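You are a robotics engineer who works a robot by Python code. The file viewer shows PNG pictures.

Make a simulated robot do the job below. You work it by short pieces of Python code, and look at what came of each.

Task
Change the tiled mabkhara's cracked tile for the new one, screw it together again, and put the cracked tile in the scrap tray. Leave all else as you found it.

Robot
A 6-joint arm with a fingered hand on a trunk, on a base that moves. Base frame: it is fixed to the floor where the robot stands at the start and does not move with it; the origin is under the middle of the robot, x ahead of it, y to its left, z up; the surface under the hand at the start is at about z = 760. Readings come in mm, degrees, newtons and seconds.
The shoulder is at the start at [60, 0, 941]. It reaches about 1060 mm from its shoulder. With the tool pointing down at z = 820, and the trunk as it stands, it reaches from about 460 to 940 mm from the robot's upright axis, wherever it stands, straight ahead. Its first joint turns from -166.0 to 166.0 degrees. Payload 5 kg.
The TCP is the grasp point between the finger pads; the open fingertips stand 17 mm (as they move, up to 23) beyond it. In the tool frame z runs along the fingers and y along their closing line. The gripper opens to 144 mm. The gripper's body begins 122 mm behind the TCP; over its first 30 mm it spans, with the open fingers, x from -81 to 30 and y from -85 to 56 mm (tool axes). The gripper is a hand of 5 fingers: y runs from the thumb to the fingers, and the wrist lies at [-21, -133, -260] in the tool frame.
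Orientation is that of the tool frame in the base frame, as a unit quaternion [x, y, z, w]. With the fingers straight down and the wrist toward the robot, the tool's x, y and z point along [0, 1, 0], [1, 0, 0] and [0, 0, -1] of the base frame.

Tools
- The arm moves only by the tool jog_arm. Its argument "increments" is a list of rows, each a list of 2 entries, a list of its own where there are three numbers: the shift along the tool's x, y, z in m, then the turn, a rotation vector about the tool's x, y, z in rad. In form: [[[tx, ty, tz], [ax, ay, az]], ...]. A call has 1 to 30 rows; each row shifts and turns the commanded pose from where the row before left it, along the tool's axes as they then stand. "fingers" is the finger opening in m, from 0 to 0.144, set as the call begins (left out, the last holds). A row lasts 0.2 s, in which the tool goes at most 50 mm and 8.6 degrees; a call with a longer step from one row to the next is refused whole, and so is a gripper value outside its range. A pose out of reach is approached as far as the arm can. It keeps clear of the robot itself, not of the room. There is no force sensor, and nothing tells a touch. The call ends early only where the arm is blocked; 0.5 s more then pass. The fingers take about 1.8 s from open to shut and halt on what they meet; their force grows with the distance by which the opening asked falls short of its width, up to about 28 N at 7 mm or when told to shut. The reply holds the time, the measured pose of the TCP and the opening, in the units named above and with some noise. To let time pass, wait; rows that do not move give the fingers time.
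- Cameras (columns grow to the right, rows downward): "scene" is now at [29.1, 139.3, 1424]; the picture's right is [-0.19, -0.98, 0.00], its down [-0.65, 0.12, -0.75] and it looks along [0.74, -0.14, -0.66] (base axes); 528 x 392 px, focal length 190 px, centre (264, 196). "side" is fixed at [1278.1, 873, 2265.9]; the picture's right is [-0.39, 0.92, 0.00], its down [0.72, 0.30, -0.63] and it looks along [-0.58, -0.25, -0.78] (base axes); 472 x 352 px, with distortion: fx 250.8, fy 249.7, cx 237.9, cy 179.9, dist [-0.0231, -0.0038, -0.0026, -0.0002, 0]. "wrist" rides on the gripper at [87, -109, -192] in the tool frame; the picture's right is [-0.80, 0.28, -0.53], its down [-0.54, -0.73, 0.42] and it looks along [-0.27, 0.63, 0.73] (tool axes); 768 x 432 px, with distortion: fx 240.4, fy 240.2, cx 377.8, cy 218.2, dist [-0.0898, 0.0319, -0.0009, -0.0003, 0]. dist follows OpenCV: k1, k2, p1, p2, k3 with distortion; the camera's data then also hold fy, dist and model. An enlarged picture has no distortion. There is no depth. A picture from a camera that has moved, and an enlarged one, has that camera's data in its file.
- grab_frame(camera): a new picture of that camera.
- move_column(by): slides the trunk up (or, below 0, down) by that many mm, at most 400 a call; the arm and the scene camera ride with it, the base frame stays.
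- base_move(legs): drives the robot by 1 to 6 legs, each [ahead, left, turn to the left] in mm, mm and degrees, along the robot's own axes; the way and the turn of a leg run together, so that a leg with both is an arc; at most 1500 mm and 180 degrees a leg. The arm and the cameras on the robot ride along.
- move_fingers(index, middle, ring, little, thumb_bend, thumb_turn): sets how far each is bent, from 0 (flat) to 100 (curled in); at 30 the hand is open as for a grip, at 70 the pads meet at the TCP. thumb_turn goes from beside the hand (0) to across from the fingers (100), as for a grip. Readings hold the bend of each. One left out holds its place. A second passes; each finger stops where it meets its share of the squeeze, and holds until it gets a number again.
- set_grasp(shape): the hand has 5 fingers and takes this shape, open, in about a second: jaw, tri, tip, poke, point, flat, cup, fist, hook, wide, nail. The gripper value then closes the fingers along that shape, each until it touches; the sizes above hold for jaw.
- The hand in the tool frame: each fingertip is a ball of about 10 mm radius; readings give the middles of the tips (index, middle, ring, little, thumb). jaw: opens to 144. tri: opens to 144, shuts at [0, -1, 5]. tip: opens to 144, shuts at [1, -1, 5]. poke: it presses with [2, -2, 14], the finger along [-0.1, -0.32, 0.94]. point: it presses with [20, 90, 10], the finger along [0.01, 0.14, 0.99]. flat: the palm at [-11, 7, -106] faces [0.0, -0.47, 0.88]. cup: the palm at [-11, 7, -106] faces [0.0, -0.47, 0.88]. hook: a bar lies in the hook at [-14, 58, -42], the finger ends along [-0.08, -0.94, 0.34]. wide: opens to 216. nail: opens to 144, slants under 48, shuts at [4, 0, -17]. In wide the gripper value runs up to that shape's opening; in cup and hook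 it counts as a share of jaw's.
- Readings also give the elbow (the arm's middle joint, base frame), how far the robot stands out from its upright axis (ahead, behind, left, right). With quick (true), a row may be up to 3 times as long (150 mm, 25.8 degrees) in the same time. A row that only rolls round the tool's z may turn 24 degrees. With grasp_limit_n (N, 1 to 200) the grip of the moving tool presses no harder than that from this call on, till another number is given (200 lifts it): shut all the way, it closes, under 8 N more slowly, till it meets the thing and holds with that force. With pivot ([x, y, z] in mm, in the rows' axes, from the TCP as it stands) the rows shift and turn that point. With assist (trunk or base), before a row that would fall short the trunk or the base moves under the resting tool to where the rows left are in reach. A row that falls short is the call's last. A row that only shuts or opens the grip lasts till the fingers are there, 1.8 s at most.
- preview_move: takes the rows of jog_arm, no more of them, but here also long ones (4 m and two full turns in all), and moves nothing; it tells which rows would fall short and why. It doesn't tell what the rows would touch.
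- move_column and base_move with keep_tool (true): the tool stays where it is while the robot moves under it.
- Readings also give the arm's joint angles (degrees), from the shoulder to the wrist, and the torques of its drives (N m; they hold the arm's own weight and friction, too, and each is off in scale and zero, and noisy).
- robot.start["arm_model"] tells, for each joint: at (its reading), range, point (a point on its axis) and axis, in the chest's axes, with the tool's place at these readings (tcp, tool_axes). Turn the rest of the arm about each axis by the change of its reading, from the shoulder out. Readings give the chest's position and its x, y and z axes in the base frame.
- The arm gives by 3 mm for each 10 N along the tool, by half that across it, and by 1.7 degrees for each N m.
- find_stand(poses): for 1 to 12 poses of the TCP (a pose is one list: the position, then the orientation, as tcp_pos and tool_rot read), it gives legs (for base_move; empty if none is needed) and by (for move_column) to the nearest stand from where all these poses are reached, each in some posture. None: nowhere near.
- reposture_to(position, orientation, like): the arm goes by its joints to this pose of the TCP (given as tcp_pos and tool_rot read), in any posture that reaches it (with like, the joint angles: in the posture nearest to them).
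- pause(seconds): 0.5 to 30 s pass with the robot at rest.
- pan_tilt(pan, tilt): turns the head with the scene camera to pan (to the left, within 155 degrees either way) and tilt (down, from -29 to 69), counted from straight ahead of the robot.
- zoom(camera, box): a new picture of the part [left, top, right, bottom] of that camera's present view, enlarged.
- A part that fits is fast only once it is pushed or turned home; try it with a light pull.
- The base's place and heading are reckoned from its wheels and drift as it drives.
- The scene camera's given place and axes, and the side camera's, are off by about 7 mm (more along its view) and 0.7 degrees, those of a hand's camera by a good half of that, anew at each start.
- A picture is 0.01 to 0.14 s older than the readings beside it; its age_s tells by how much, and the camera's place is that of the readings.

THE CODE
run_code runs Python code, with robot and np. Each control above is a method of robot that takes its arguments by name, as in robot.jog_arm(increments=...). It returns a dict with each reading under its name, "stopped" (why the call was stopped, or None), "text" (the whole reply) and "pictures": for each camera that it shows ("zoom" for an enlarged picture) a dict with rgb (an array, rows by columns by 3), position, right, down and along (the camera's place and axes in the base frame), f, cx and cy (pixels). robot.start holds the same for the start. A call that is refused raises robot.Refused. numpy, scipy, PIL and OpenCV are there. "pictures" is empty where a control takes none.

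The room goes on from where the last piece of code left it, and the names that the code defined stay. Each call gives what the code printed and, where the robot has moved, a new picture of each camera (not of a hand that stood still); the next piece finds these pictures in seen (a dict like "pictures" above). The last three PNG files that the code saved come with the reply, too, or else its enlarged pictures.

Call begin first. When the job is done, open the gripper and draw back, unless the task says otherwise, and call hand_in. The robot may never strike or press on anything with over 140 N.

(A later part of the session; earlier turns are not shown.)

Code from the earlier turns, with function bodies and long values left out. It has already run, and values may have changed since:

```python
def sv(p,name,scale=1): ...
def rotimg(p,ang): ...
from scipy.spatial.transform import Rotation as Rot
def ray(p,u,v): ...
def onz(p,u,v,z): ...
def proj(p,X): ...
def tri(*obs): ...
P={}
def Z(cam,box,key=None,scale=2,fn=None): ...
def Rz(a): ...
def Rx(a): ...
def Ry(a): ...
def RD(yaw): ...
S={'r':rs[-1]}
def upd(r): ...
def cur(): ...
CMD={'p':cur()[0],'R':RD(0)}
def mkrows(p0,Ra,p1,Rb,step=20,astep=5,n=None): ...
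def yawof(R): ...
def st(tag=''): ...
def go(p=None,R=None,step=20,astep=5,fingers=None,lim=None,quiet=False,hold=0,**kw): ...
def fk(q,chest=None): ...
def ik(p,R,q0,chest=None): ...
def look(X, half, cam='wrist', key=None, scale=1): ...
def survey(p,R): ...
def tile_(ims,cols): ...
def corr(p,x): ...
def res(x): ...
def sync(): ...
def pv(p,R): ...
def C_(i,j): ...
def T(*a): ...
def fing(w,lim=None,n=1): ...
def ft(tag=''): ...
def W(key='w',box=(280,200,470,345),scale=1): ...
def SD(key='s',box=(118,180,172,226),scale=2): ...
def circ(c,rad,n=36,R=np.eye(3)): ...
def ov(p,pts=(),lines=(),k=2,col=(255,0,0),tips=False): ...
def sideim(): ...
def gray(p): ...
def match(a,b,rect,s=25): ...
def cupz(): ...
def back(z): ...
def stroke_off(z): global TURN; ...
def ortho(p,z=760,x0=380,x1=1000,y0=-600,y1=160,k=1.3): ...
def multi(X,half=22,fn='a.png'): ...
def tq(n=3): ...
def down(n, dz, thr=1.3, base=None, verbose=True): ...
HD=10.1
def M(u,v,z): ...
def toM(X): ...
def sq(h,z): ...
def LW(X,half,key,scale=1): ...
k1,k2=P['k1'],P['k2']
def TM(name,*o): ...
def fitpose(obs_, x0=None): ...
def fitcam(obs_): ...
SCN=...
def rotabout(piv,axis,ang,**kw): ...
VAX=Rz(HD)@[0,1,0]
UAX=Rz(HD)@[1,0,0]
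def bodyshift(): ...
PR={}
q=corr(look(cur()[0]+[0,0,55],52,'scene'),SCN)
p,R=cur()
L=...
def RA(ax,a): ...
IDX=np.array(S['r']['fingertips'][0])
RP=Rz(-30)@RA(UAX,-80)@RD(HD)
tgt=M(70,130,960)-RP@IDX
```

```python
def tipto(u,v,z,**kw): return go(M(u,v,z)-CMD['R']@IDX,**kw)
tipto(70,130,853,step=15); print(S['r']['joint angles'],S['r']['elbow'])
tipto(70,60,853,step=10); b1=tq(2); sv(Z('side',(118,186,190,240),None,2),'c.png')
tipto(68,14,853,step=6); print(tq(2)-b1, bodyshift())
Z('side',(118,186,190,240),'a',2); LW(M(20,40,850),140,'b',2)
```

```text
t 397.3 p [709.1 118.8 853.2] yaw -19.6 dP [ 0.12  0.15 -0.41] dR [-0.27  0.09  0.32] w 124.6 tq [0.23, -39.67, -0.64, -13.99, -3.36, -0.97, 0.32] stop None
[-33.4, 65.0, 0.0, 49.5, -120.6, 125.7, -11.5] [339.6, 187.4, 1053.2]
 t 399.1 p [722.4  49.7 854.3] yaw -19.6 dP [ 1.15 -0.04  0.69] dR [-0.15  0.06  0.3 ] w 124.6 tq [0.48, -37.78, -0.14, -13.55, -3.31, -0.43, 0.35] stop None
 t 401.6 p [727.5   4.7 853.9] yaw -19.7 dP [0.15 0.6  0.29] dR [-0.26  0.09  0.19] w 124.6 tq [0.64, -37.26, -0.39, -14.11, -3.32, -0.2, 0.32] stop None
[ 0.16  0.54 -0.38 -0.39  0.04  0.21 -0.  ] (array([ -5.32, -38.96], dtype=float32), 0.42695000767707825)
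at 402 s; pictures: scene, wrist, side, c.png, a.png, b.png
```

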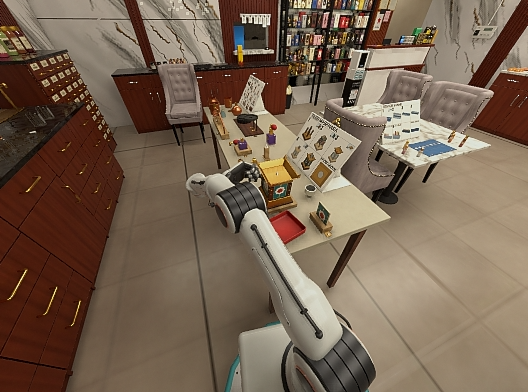

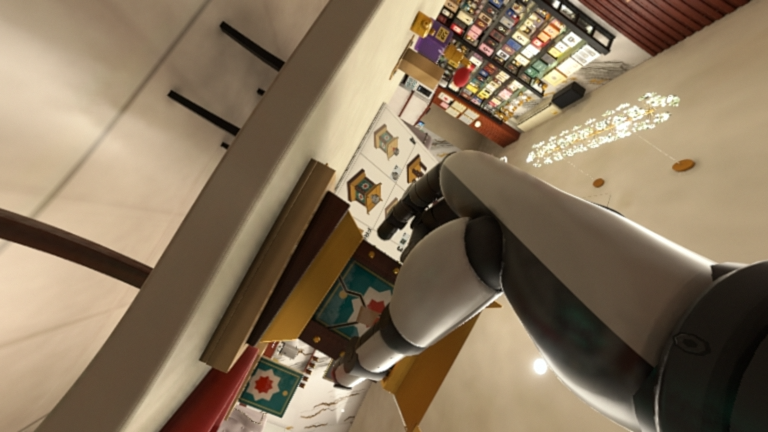

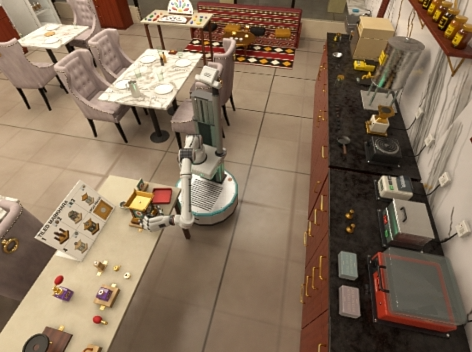

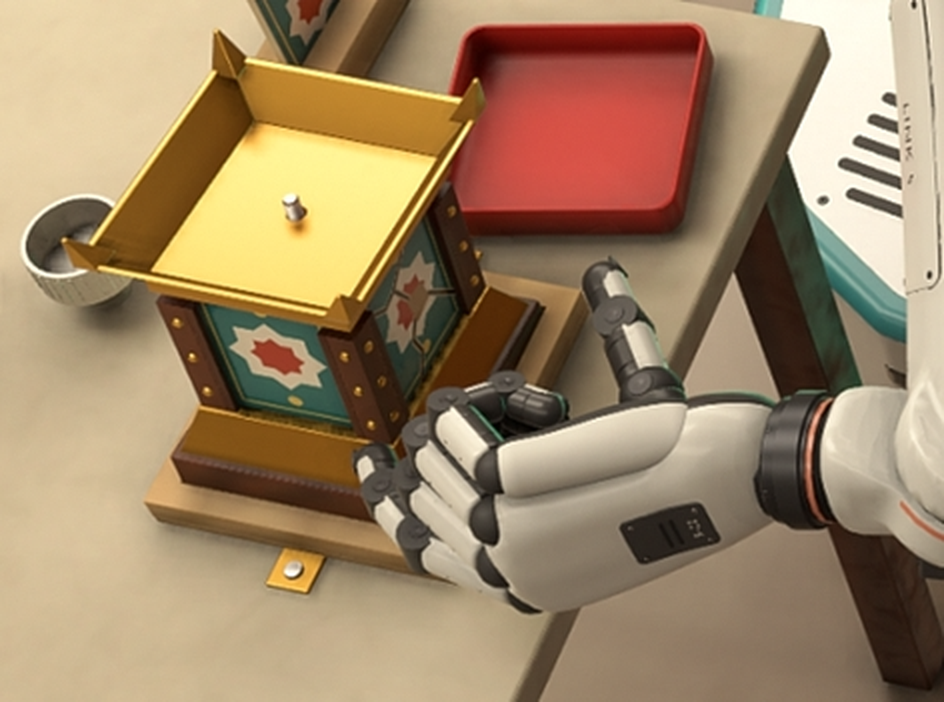

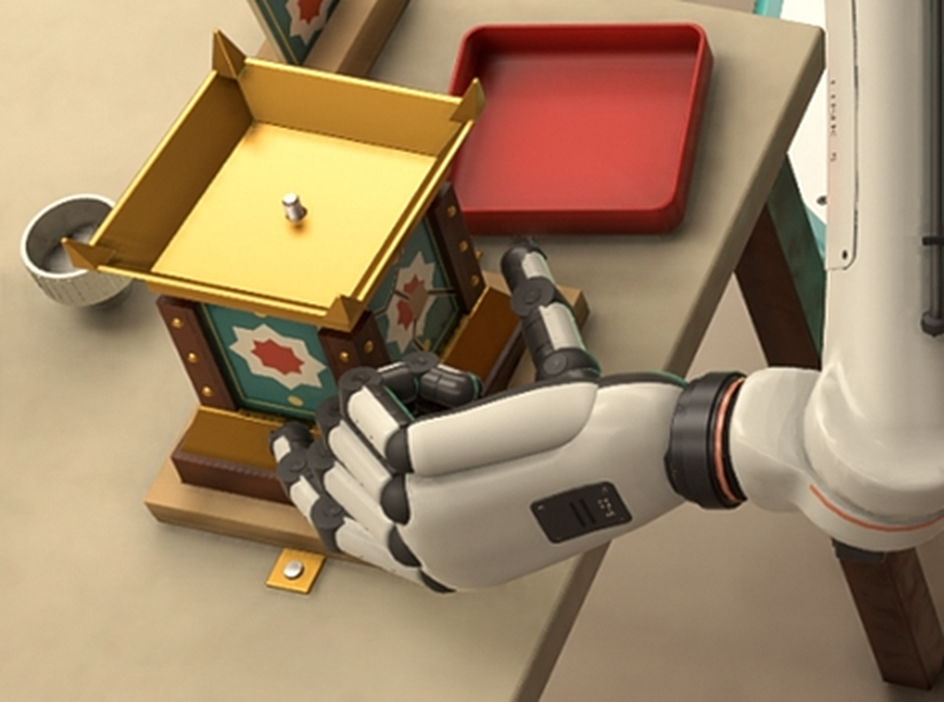

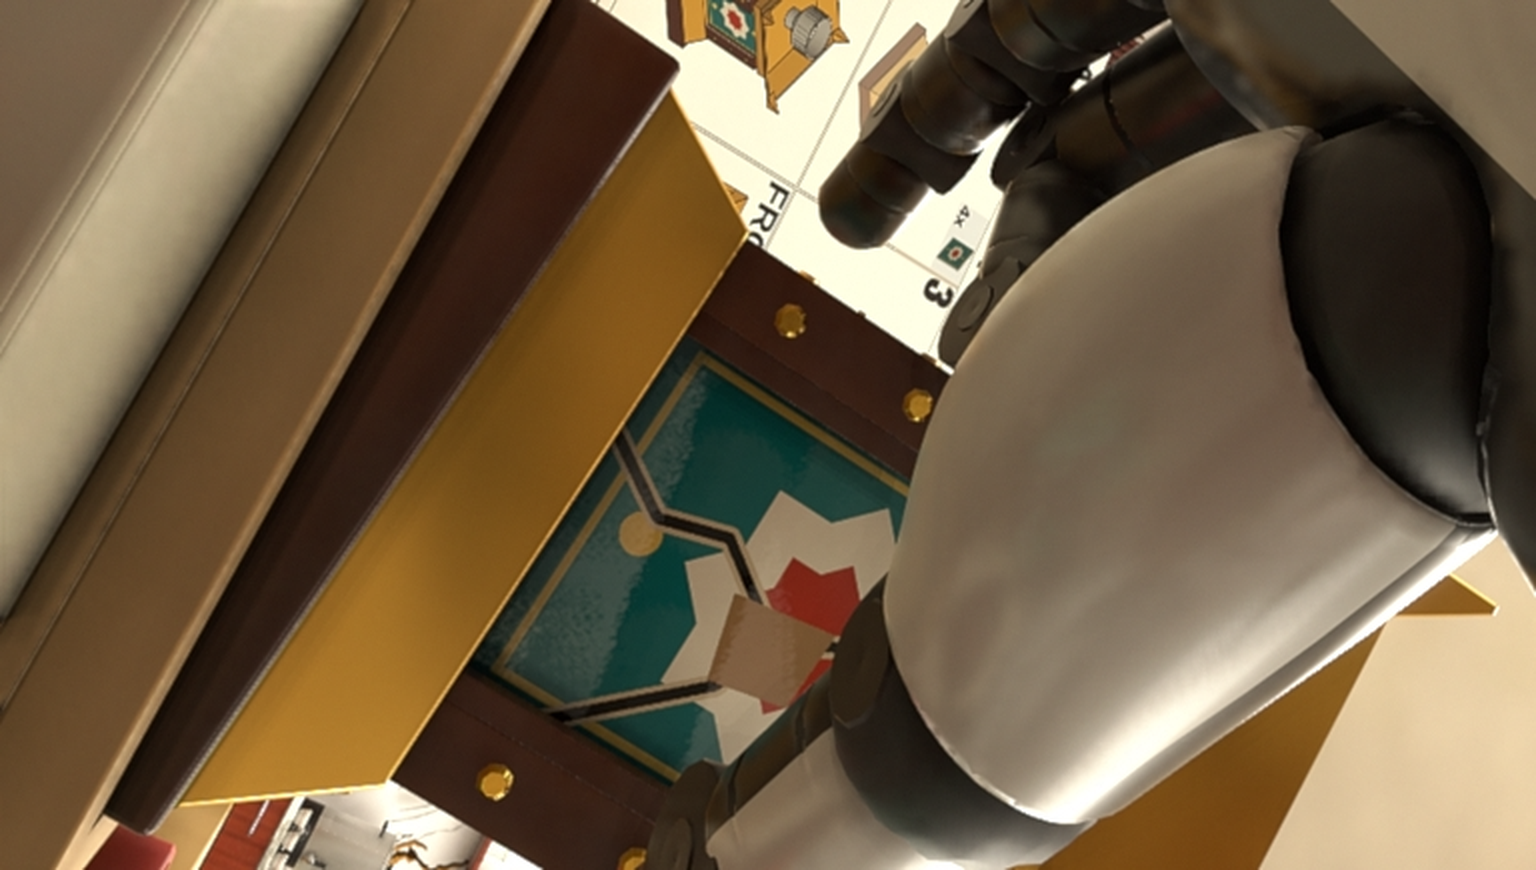

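```python
SB=(118,186,190,240)
ref=Z('side',SB,None,2)
def trk():
    q=Z('side',SB,None,2); return match(ref,q,(278,190,310,228),s=40)[0],match(ref,q,(160,400,240,500),s=30)[0]
tipto(57,12,847,step=3,quiet=True); b1=tq(2); print(trk())
u=57
for i in range(9):
    u-=1.5; tipto(u,12,847,quiet=True); a,b=trk(); print(u,a,b,(tq(2)-b1)[[0,1,3,4,5]],S['r']['fingertips'][0],toM(cur()[0]+cur()[1]@IDX))
    if np.linalg.norm(a)>2 or np.linalg.norm(b)>1: break
Z('side',SB,'a',2); LW(M(20,40,850),140,'b',2)
```

```text
(array([ 0.  , -0.01], dtype=float32), array([ 0.  , -0.02], dtype=float32))
55.5 [ 0.01 -0.01] [ 0.01 -0.03] [-0.49  0.03  0.62 -0.02 -0.04] [-0.4, 50.1, 5.8] [ 57.67  12.63 848.89]
54.0 [ 0.   -0.02] [ 0.   -0.02] [-0.26  0.06  0.41 -0.02 -0.03] [-0.4, 50.1, 5.8] [ 55.52  13.12 849.29]
52.5 [-0.   -0.01] [ 0.   -0.03] [-0.2  -0.02  0.25  0.01  0.03] [-0.4, 50.1, 5.8] [ 54.12  12.66 847.69]
51.0 [-0.   -0.01] [ 0.02 -0.03] [-0.28  0.13  0.46  0.02  0.07] [-0.4, 50.1, 5.8] [ 52.85  12.37 848.29]
49.5 [ 0.   -0.01] [ 0.02 -0.03] [-0.61  0.3   0.44  0.04  0.01] [-0.4, 50.1, 5.8] [ 50.14  12.55 848.39]
48.0 [ 0.   -0.03] [ 0.01 -0.03] [-0.53  0.26  0.7   0.13  0.15] [0.2, 51.3, 6.0] [ 50.36  13.22 848.19]
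46.5 [ 0.01 -0.01] [ 0.02 -0.03] [0.14 0.29 0.91 0.33 0.42] [0.2, 51.3, 6.0] [ 49.01  11.78 848.86]
45.0 [ 0.02 -0.03] [ 0.03 -0.05] [0.82 0.22 1.3  0.49 0.81] [-0.3, 52.2, 6.4] [ 46.65  12.51 848.47]
43.5 [ 0.01 -0.05] [ 0.04 -0.06] [0.75 0.17 1.44 0.55 0.99] [0.8, 52.3, 5.7] [ 46.48  12.88 848.82]
at 413 s; pictures: scene, wrist, side, a.png, b.png
```

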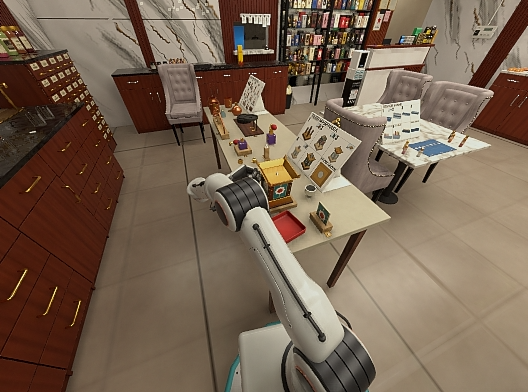

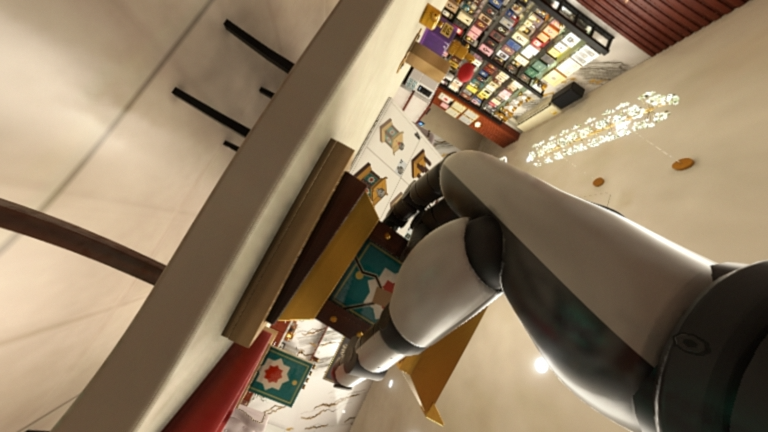

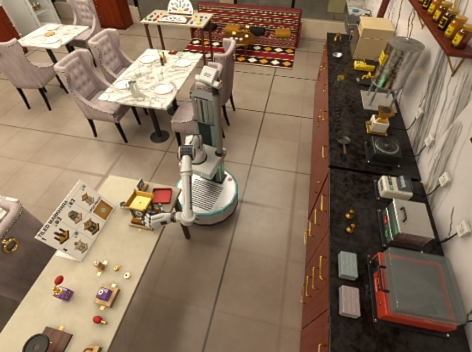

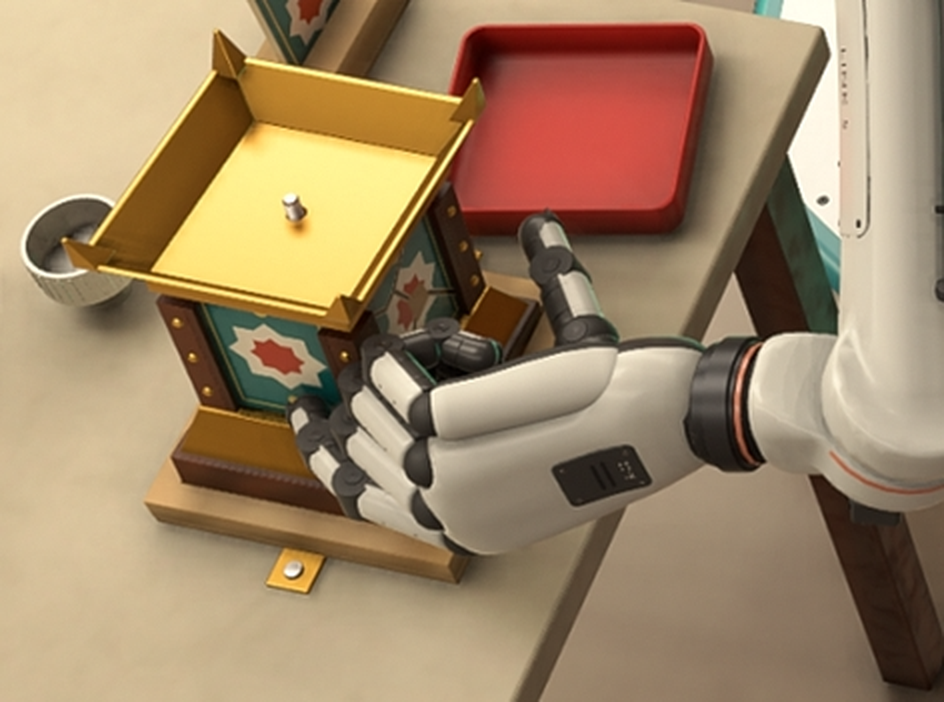

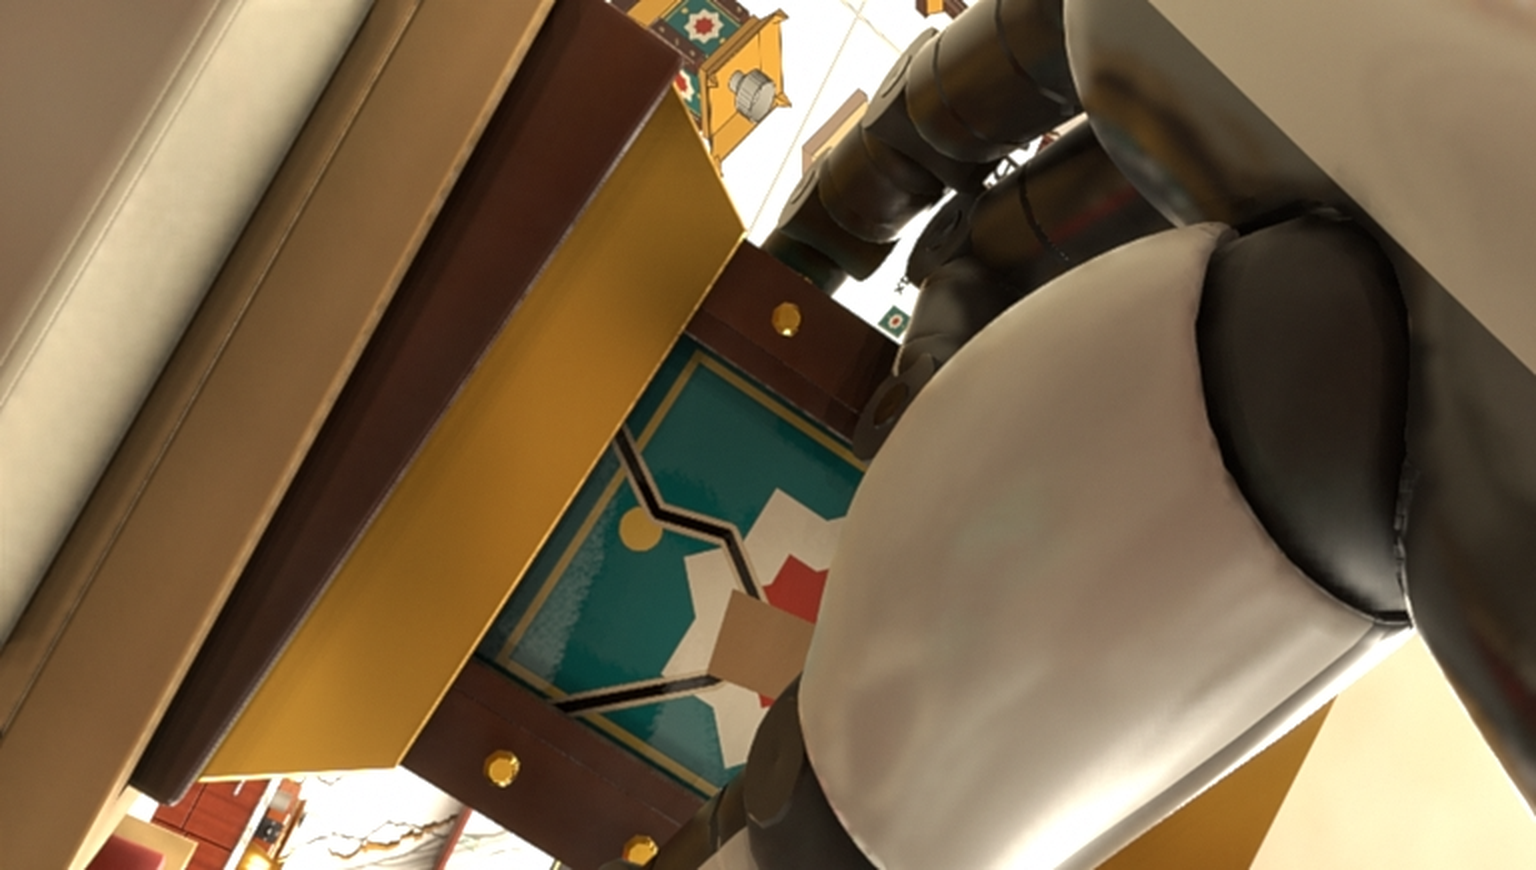

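```python
for i in range(7):
    u-=1.0; tipto(u,12,847,quiet=True); a,b=trk(); print(u,a,b,(tq(2)-b1)[[0,1,3,4,5]],S['r']['fingertips'][0],toM(cur()[0]+cur()[1]@IDX))
    if np.linalg.norm(a)>1.5 or np.linalg.norm(b)>0.8: break
Z('side',SB,'a',2); LW(M(20,40,850),140,'b',2)
```

```text
42.5 [ 0.03 -0.07] [ 0.05 -0.05] [1.29 0.75 1.82 0.86 1.34] [0.1, 54.2, 6.3] [ 44.67  12.85 848.49]
41.5 [ 0.06 -0.08] [ 0.06 -0.06] [1.45 0.9  1.93 0.86 1.38] [0.1, 54.2, 6.3] [ 44.67  12.85 848.49]
40.5 [ 0.07 -0.08] [ 0.08 -0.1 ] [1.82 0.46 2.03 0.9  1.66] [-0.5, 54.9, 5.8] [ 44.06  15.04 849.13]
39.5 [ 0.07 -0.1 ] [ 0.1 -0.1] [1.67 1.02 2.27 1.15 1.84] [-0.1, 55.3, 5.9] [ 41.62  15.35 848.04]
38.5 [ 0.06 -0.22] [ 0.14 -0.16] [1.84 0.62 2.33 1.13 2.02] [-0.1, 55.3, 5.9] [ 43.77  16.66 848.6 ]
37.5 [-4.99 16.15] [3.83 6.69] [ 2.92 -0.97  2.04  0.99  2.98] [0.9, 57.9, 6.3] [ 43.28  15.42 847.87]
at 418 s; pictures: scene, wrist, side, a.png, b.png
```

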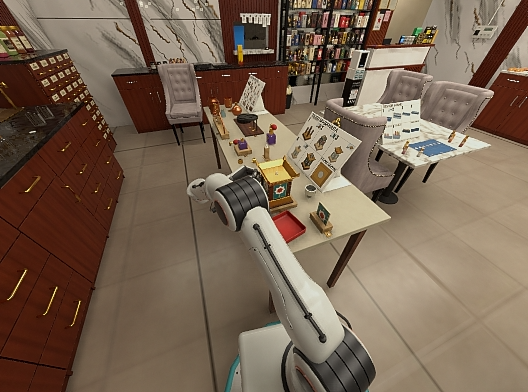

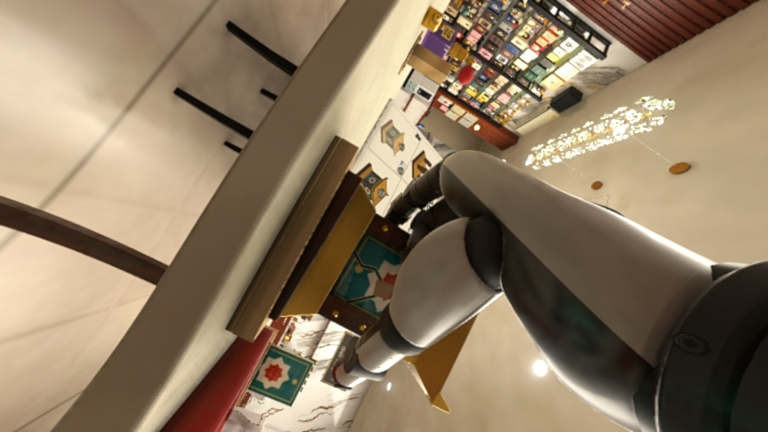

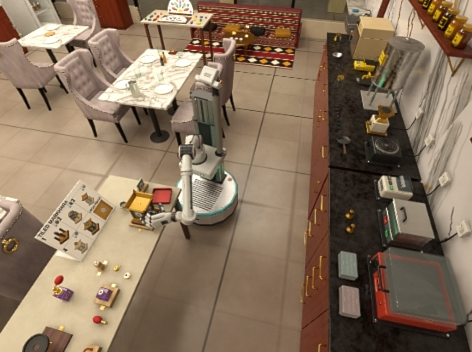

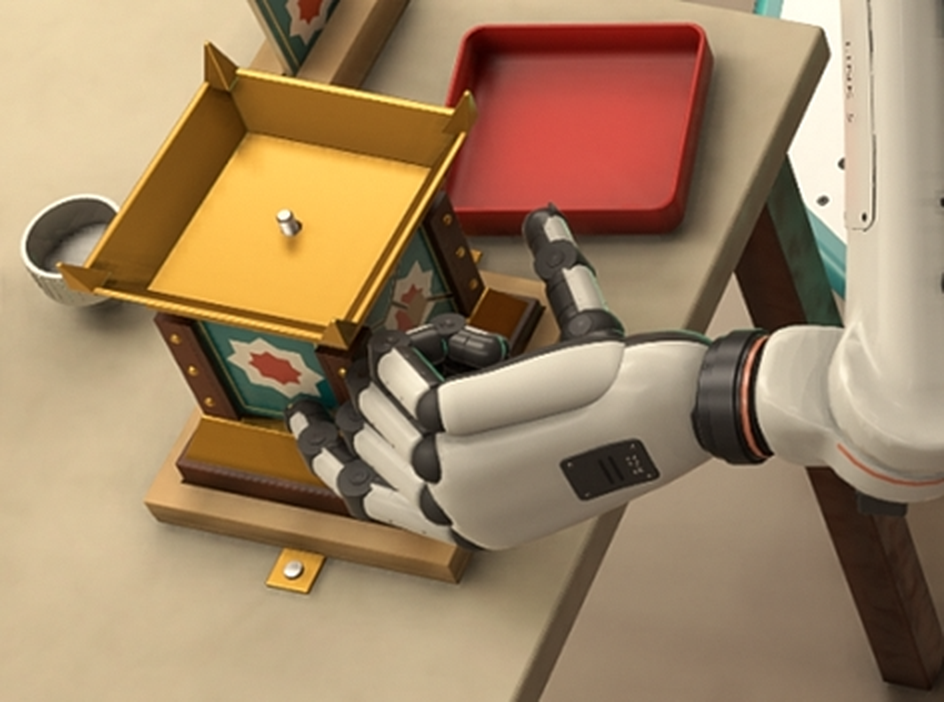

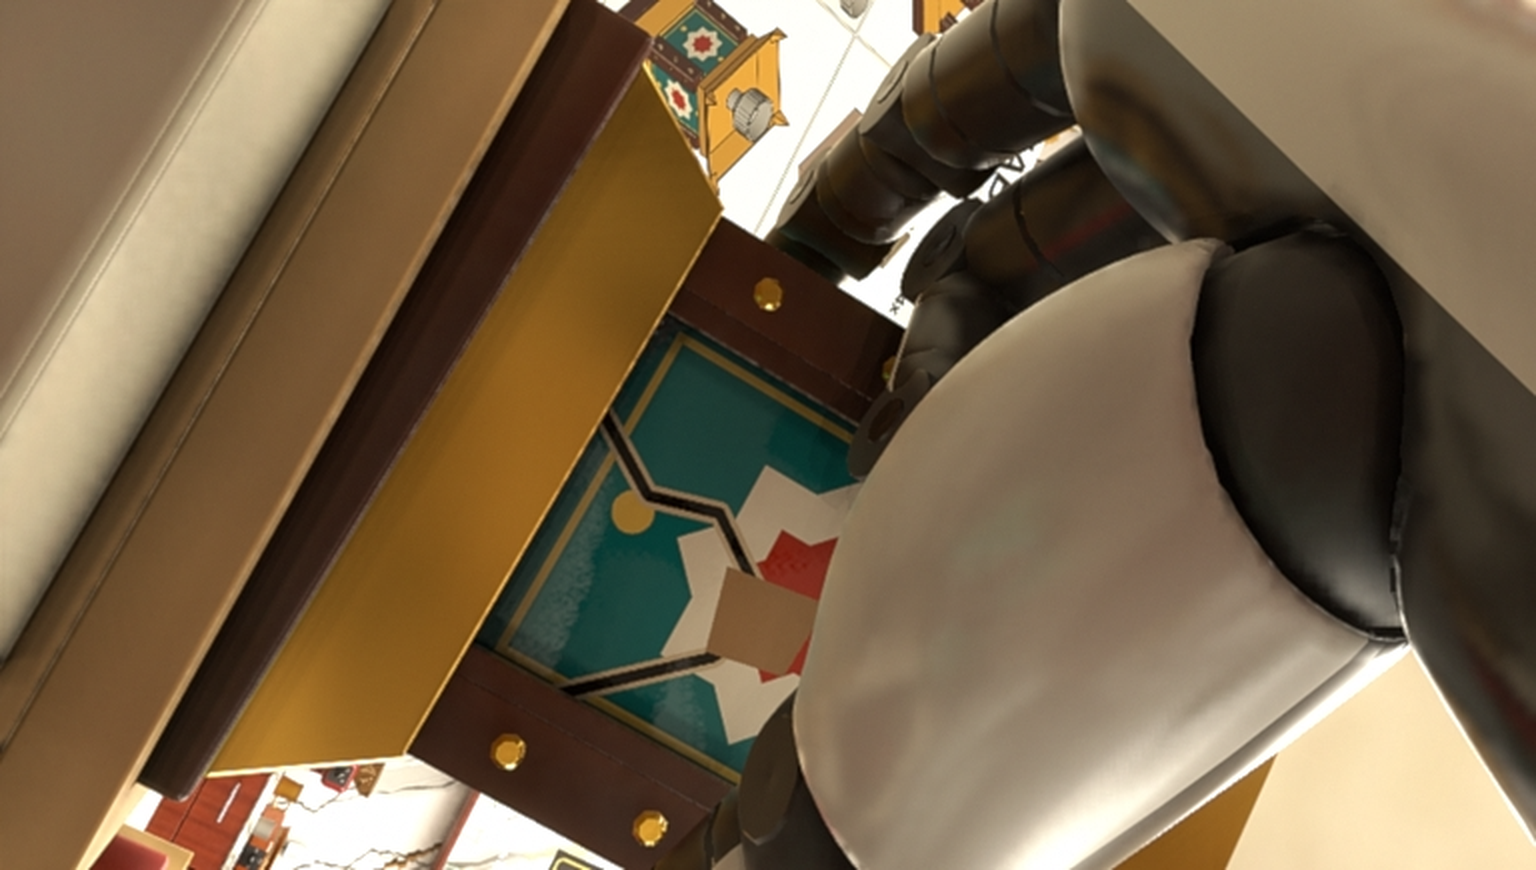

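```python
zz=847
for i in range(14):
    u+=1.6; zz-=0.7; tipto(u,12,zz,quiet=True); a,b=trk(); print(round(u,1),a,b,(tq(2)-b1)[[0,1,3,4,5]],S['r']['fingertips'][0])
tipto(72,14,850,step=4)
q=Z('side',SB,'a',2); LW(M(20,40,850),140,'b',2); q=SD('c'); print(match(P['s_init'],q,(105,425,180,475)),match(P['s_init'],q,(225,500,310,680)))
```

```text
39.1 [-5.83 18.94] [4.03 3.23] [ 2.77 -1.    1.62  0.71  2.78] [0.9, 57.9, 6.3]
40.7 [-8.02 28.61] [3.88 3.04] [ 3.21 -1.63  1.85  0.68  2.76] [1.2, 57.3, 4.9]
42.3 [-8.64 31.19] [3.79 3.28] [ 3.5  -1.44  1.57  0.52  2.6 ] [1.2, 57.3, 4.9]
43.9 [-9.03 33.51] [4.42 3.68] [ 2.26 -1.14  1.04  0.31  2.03] [0.2, 57.7, 4.9]
45.5 [-9.25 33.54] [4.35 4.06] [ 2.25 -0.12  1.23  0.45  1.53] [0.2, 56.7, 5.2]
47.1 [-9.23 33.55] [4.45 4.  ] [1.01 0.23 0.96 0.37 1.22] [-0.9, 55.0, 5.1]
48.7 [-9.22 33.54] [4.41 4.02] [0.7  0.62 1.05 0.43 0.95] [0.0, 54.4, 6.2]
50.3 [-9.25 33.52] [4.23 4.16] [-0.01  0.38  0.77  0.38  0.69] [0.2, 52.5, 6.1]
51.9 [-9.02 33.55] [4.28 3.8 ] [-0.16 -0.07  0.66  0.17  0.43] [-0.2, 51.1, 5.8]
53.5 [-9.24 33.55] [4.08 4.22] [-0.28  0.31  0.29  0.03  0.23] [-1.5, 50.9, 6.1]
55.1 [-9.23 33.54] [4.13 4.23] [-0.18  0.02  0.3  -0.06  0.02] [-0.8, 50.4, 6.7]
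56.7 [-9.24 33.53] [4.1  4.21] [ 0.02 -0.3   0.41  0.    0.02] [-0.8, 50.4, 6.7]
58.3 [-9.24 33.55] [4.09 4.21] [-0.48 -0.5   0.48 -0.07  0.  ] [-0.8, 50.4, 6.7]
59.9 [-9.24 33.54] [4.12 4.24] [-0.35 -0.6   0.6  -0.06  0.02] [-0.8, 50.4, 6.7]
 t 434.0 p [732.4   6.4 853.2] yaw -19.6 dP [1.11 1.6  2.59] dR [-0.2   0.14  0.26] w 124.8 tq [0.1, -37.08, -0.56, -13.83, -3.23, -0.09, 0.32] stop None
(array([ 1.18, -4.68], dtype=float32), 0.8680205345153809) (array([-0.27, -0.97], dtype=float32), 0.993566632270813)
at 434 s; pictures: scene, wrist, side, a.png, b.png, c.png
```

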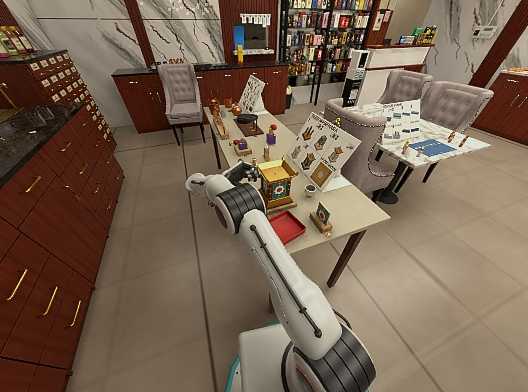

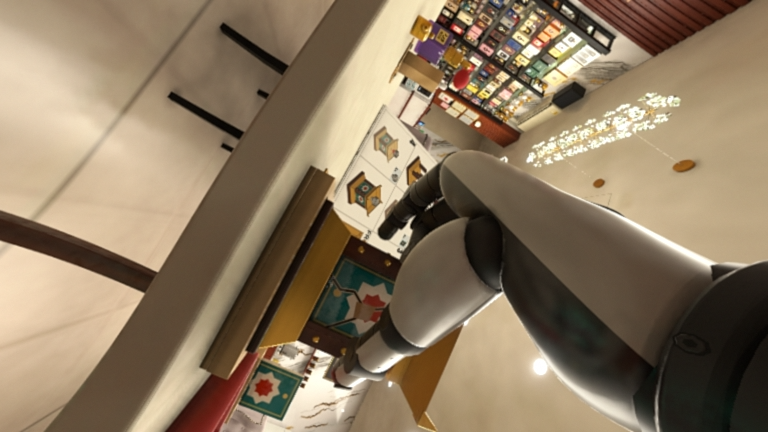

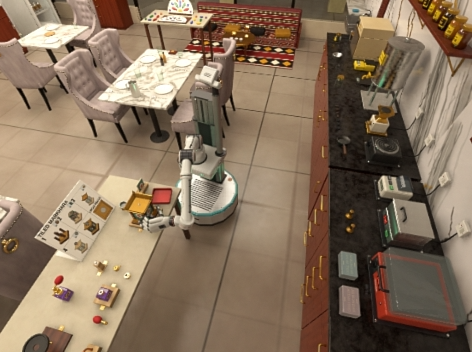

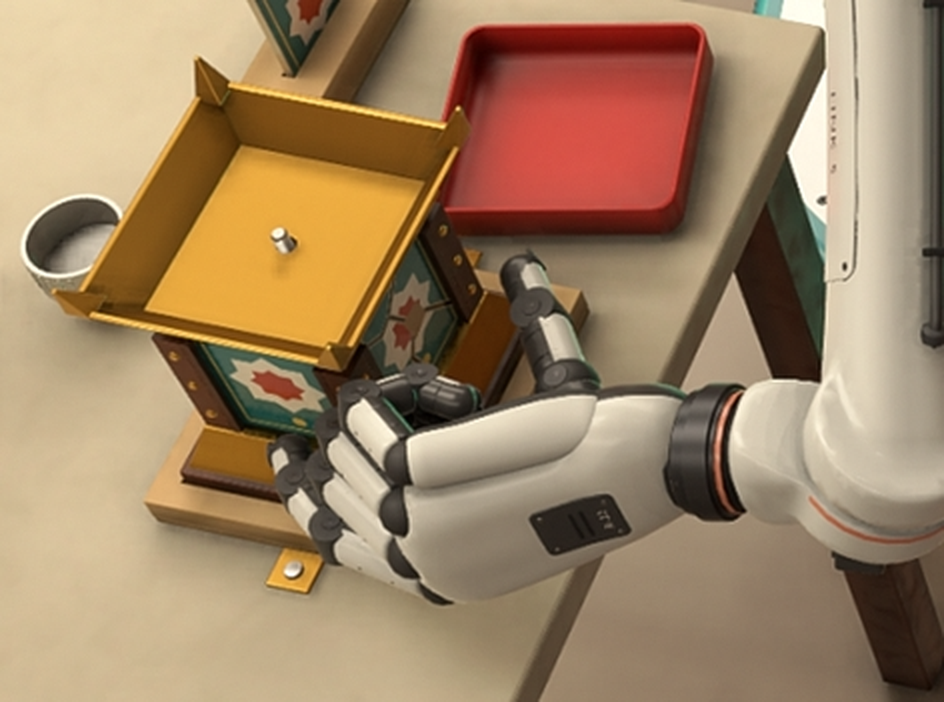

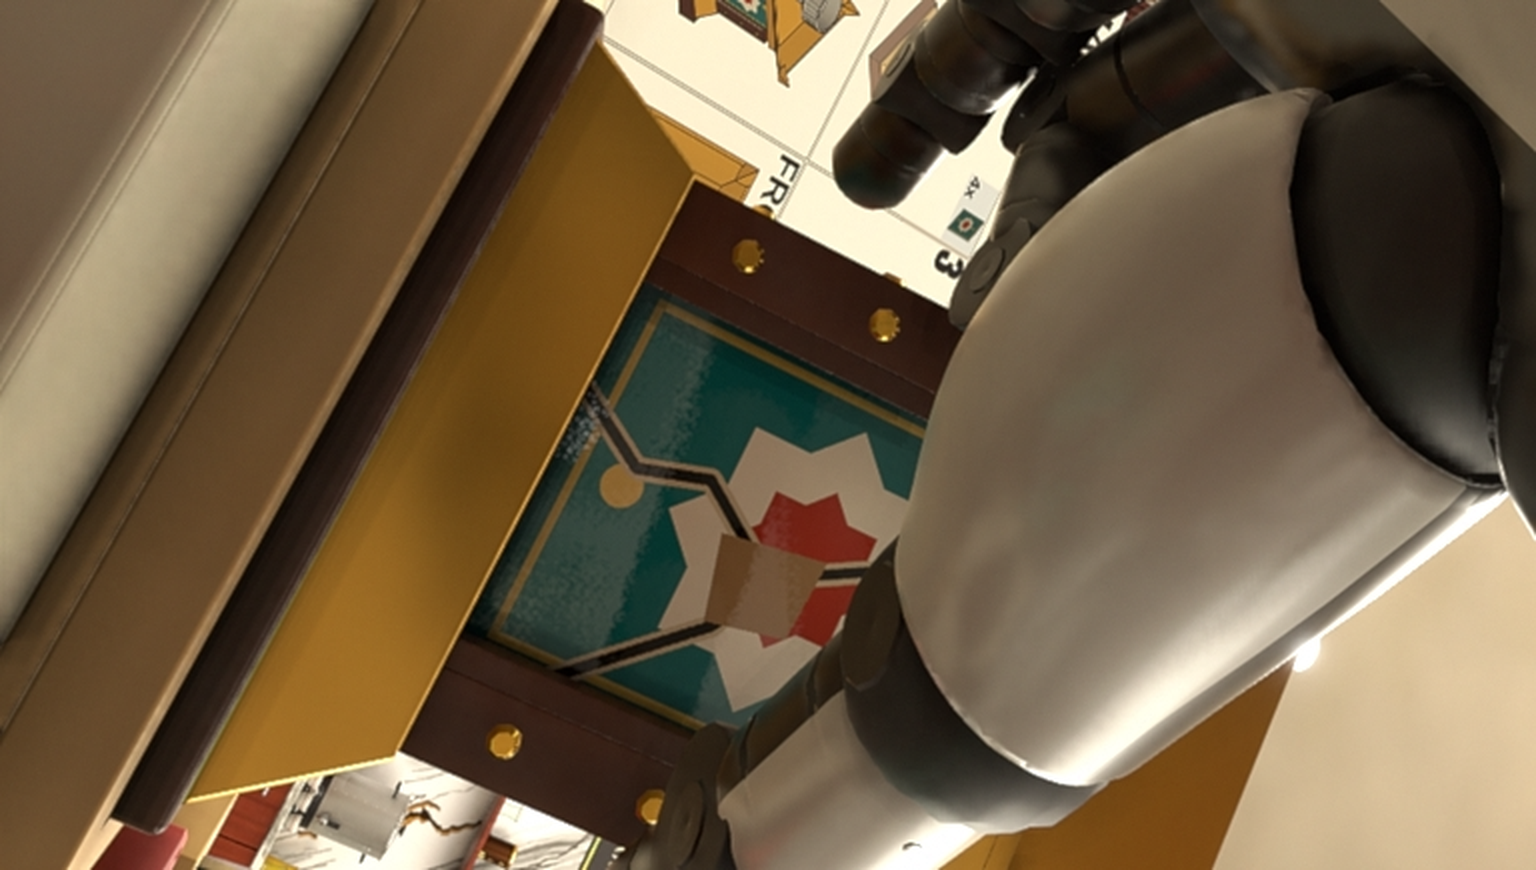

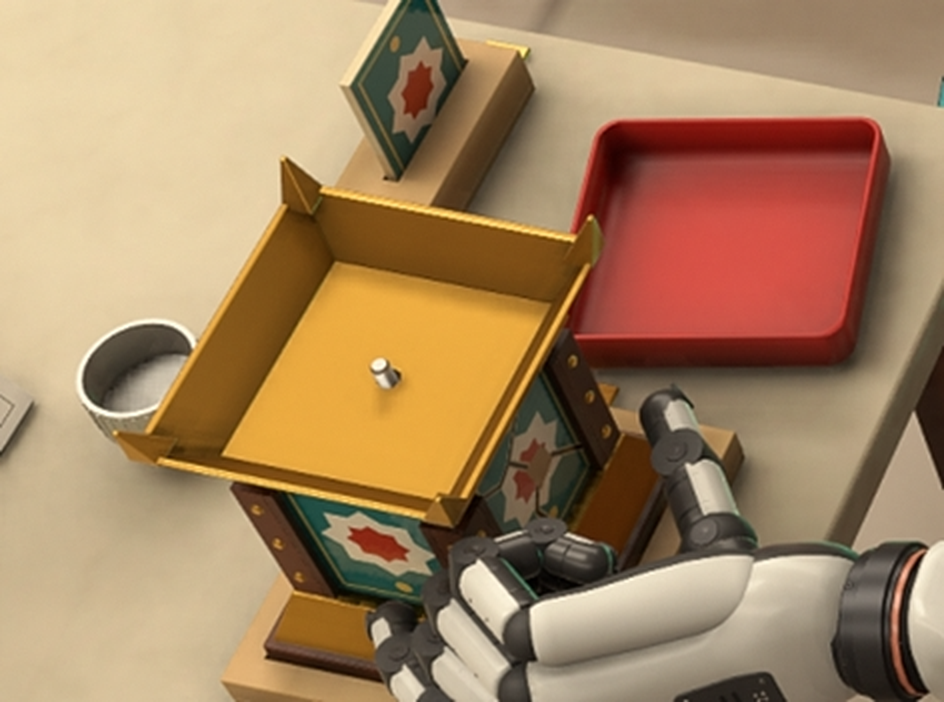

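```python
tipto(75,130,853,step=10,quiet=True); tipto(70,140,960,step=20,quiet=True)
go(M(-20,150,1080),Rz(-15)@RA(UAX,-25)@RD(HD),quiet=True); go([620,-40,1080],RD(-20))
def path_ik(poses,q0,chest=None,n=6):
    q=np.array(q0,float);p0,Ra=fk(q,chest);out=[]
    for p,R in poses:
        rv=Rot.from_matrix(R@Ra.T).as_rotvec()
        for f in np.linspace(0,1,n+1)[1:]: q,e=ik(p0+(p-p0)*f,Rot.from_rotvec(rv*f).as_matrix()@Ra,q,chest)
        out.append((q.round(0),round(e,1)));p0,Ra=p,R
    return out
q0=S['r']['joint angles']
for t in (35,45):
    Rc=RA(UAX,t)@RD(HD-90)
    print('right wall',t,Rc[:,2],path_ik([(M(0,-62,1000),RD(HD-90)),(M(0,-62,1000),Rc),(M(0,-62,936),Rc),(np.array([595,-460,1000]),Rc),(np.array([595,-460,790]),Rc)],q0)[1:])
    Rc=RA(VAX,t)@RD(HD)
    print('far wall',t,Rc[:,2],path_ik([(M(62,0,1000),Rc),(M(62,0,936),Rc),(np.array([647,-390,790]),Rc)],q0))
    print(' trunk up',path_ik([(M(62,0,1000),Rc),(M(62,0,936),Rc),(np.array([647,-390,790]),Rc)],q0,chest=np.array([0,0,1160.])))
SD('s')
```

```text
t 443.9 p [ 621.1  -37.4 1082.4] yaw -19.6 dP [1.1 2.6 2.4] dR [-0.16  0.03  0.37] w 124.8 tq [0.04, -19.16, -0.4, -17.91, -0.87, -2.07, 0.12] stop None
right wall 35 [-0.1   0.56 -0.82] [(array([ 13.,  42.,   0.,  38., -45., 123.,  24.]), np.float64(0.0)), (array([ 13.,  38.,   0.,  53., -36., 107.,  33.]), np.float64(0.0)), (array([ 44.,  57.,   0.,  12., -51., 134., -14.]), np.float64(27.1)), (array([ 44.,  90.,   0., -21., -55., 140., -18.]), np.float64(0.0))]
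far wall 35 [-0.56 -0.1  -0.82] [(array([  4.,  58.,   0.,  12., -46., 129., -60.]), np.float64(47.5)), (array([  4.,  62.,   0.,  12., -43., 125., -57.]), np.float64(28.1)), (array([ 33.,  82.,   0.,  -4., -43., 126., -87.]), np.float64(0.0))]
 trunk up [(array([  4.,  69.,   0.,  22., -33., 106., -47.]), np.float64(0.0)), (array([  4.,  68.,   0.,  31., -28.,  94., -42.]), np.float64(0.0)), (array([ 33.,  78.,   0.,  34., -21.,  78., -66.]), np.float64(0.0))]
right wall 45 [-0.12  0.7  -0.71] [(array([ 17.,  49.,   0.,  27., -44., 137.,  13.]), np.float64(0.0)), (array([ 17.,  44.,   0.,  46., -31., 116.,  25.]), np.float64(0.0)), (array([ 47.,  59.,   0.,  12., -50., 142., -19.]), np.float64(52.6)), (array([ 46.,  74.,   0.,  12., -39., 125.,  -9.]), np.float64(5.5))]
far wall 45 [-0.7  -0.12 -0.71] [(array([  3.,  59.,   0.,  12., -54., 137., -65.]), np.float64(80.2)), (array([  3.,  63.,   0.,  12., -51., 133., -62.]), np.float64(61.2)), (array([ 30.,  74.,   0.,  12., -47., 121., -82.]), np.float64(20.6))]
 trunk up [(array([  3.,  75.,   0.,  12., -43., 120., -54.]), np.float64(32.2)), (array([  3.,  79.,   0.,  12., -39., 114., -50.]), np.float64(26.8)), (array([ 30.,  90.,   0.,  12., -35.,  98., -70.]), np.float64(16.8))]
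at 444 s; pictures: scene, wrist, side, s.png
```

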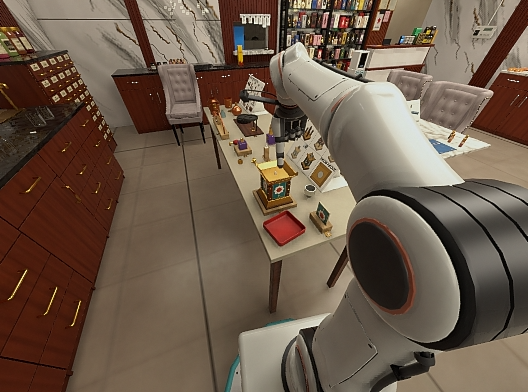

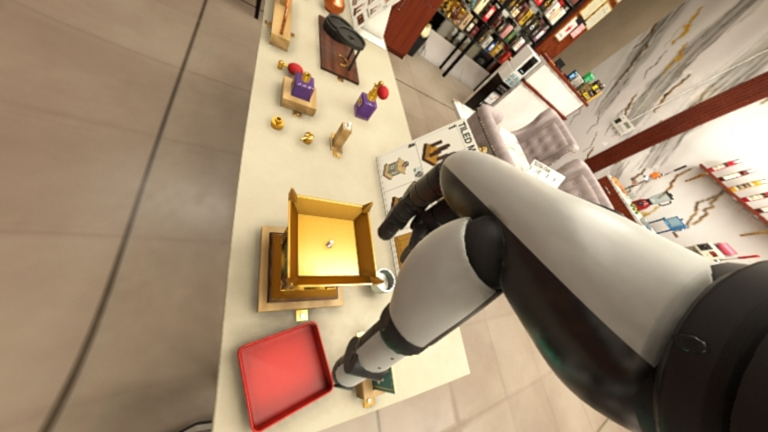

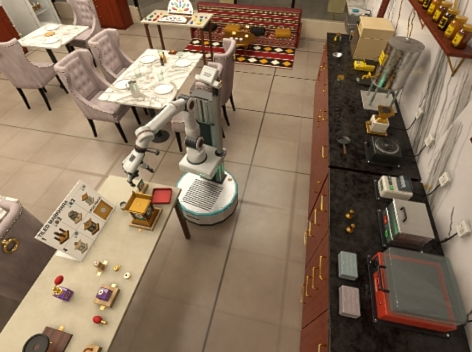

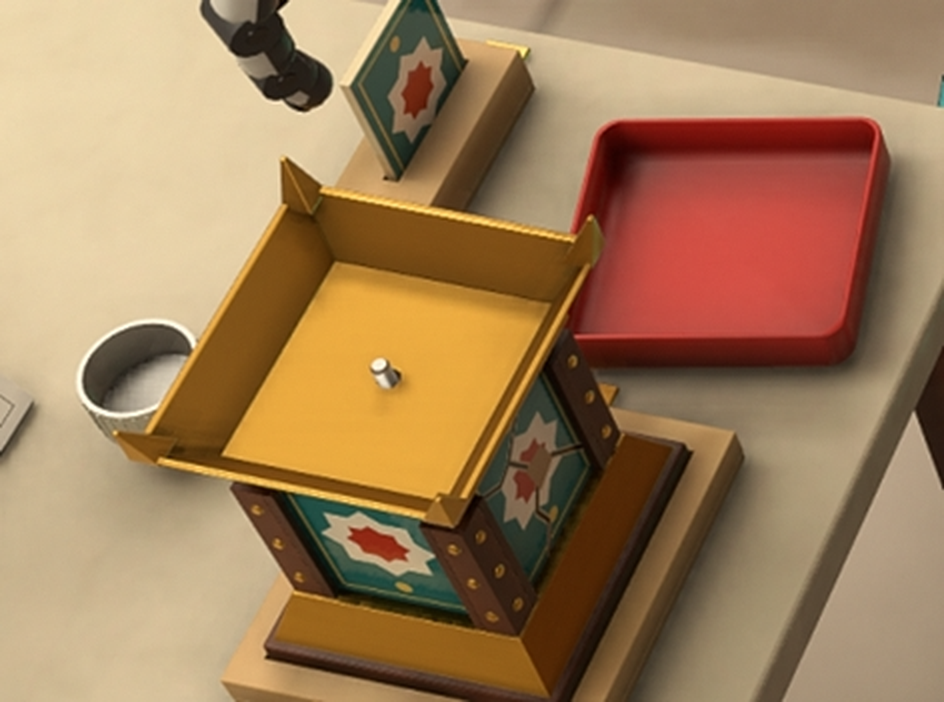

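```python
def resync(n=6,d=(0,0,3.0)):
    E=[];A=[];p0=CMD['p'].copy()
    for i in range(n):
        go(p0+(np.array(d) if i%2==0 else 0),quiet=True); p,R=cur(); E.append(p-CMD['p']);A.append(Rot.from_matrix(R@CMD['R'].T).as_rotvec())
    e=np.mean(E,0);a=np.mean(A,0); print('resync',e,np.std(E,0),np.degrees(a))
    CMD['p']=CMD['p']+e; CMD['R']=Rot.from_rotvec(a).as_matrix()@CMD['R']
upd(robot.set_grasp(shape='tri')); fing(30,lim=200)
TILT=39
RC=RA(UAX,TILT)@RD(HD-90)
go(M(0,-40,1050),RD(HD-90),quiet=True); go(M(0,-90,1005),RC); resync(); go(M(0,-90,1005),RC); upd(robot.pause(seconds=0.5)); ft()
LW(M(0,0,935),130,'g1',2)
```

```text
t 452.8 p [ 724.8 -131.5 1006.7] yaw -79.7 dP [1.02 1.21 1.7 ] dR [-0.32  0.07  0.28] w 28.5 tq [0.36, -37.16, -0.25, -13.76, -0.12, -0.23, 0.12] stop None
resync [1.63 2.44 1.92] [0.35 0.65 0.63] [-0.23 -0.06  0.44]
 t 457.0 p [ 722.  -132.4 1005.4] yaw -80.1 dP [-1.78  0.31  0.4 ] dR [-0.21  0.09 -0.09] w 28.5 tq [0.52, -36.5, -0.3, -14.29, -0.06, -0.11, 0.14] stop None
 w 28.5 bend [61.0, 62.0, 95.0, 96.0, 62.0, 100.0] tips [[11.9, 24.6, 6.2], [-12.1, 25.1, 5.8], [-34.7, -9.9, -78.0], [-51.6, -12.2, -87.4], [-0.4, -26.4, 4.0]]
at 457 s; pictures: scene, wrist, side, g1.png
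```

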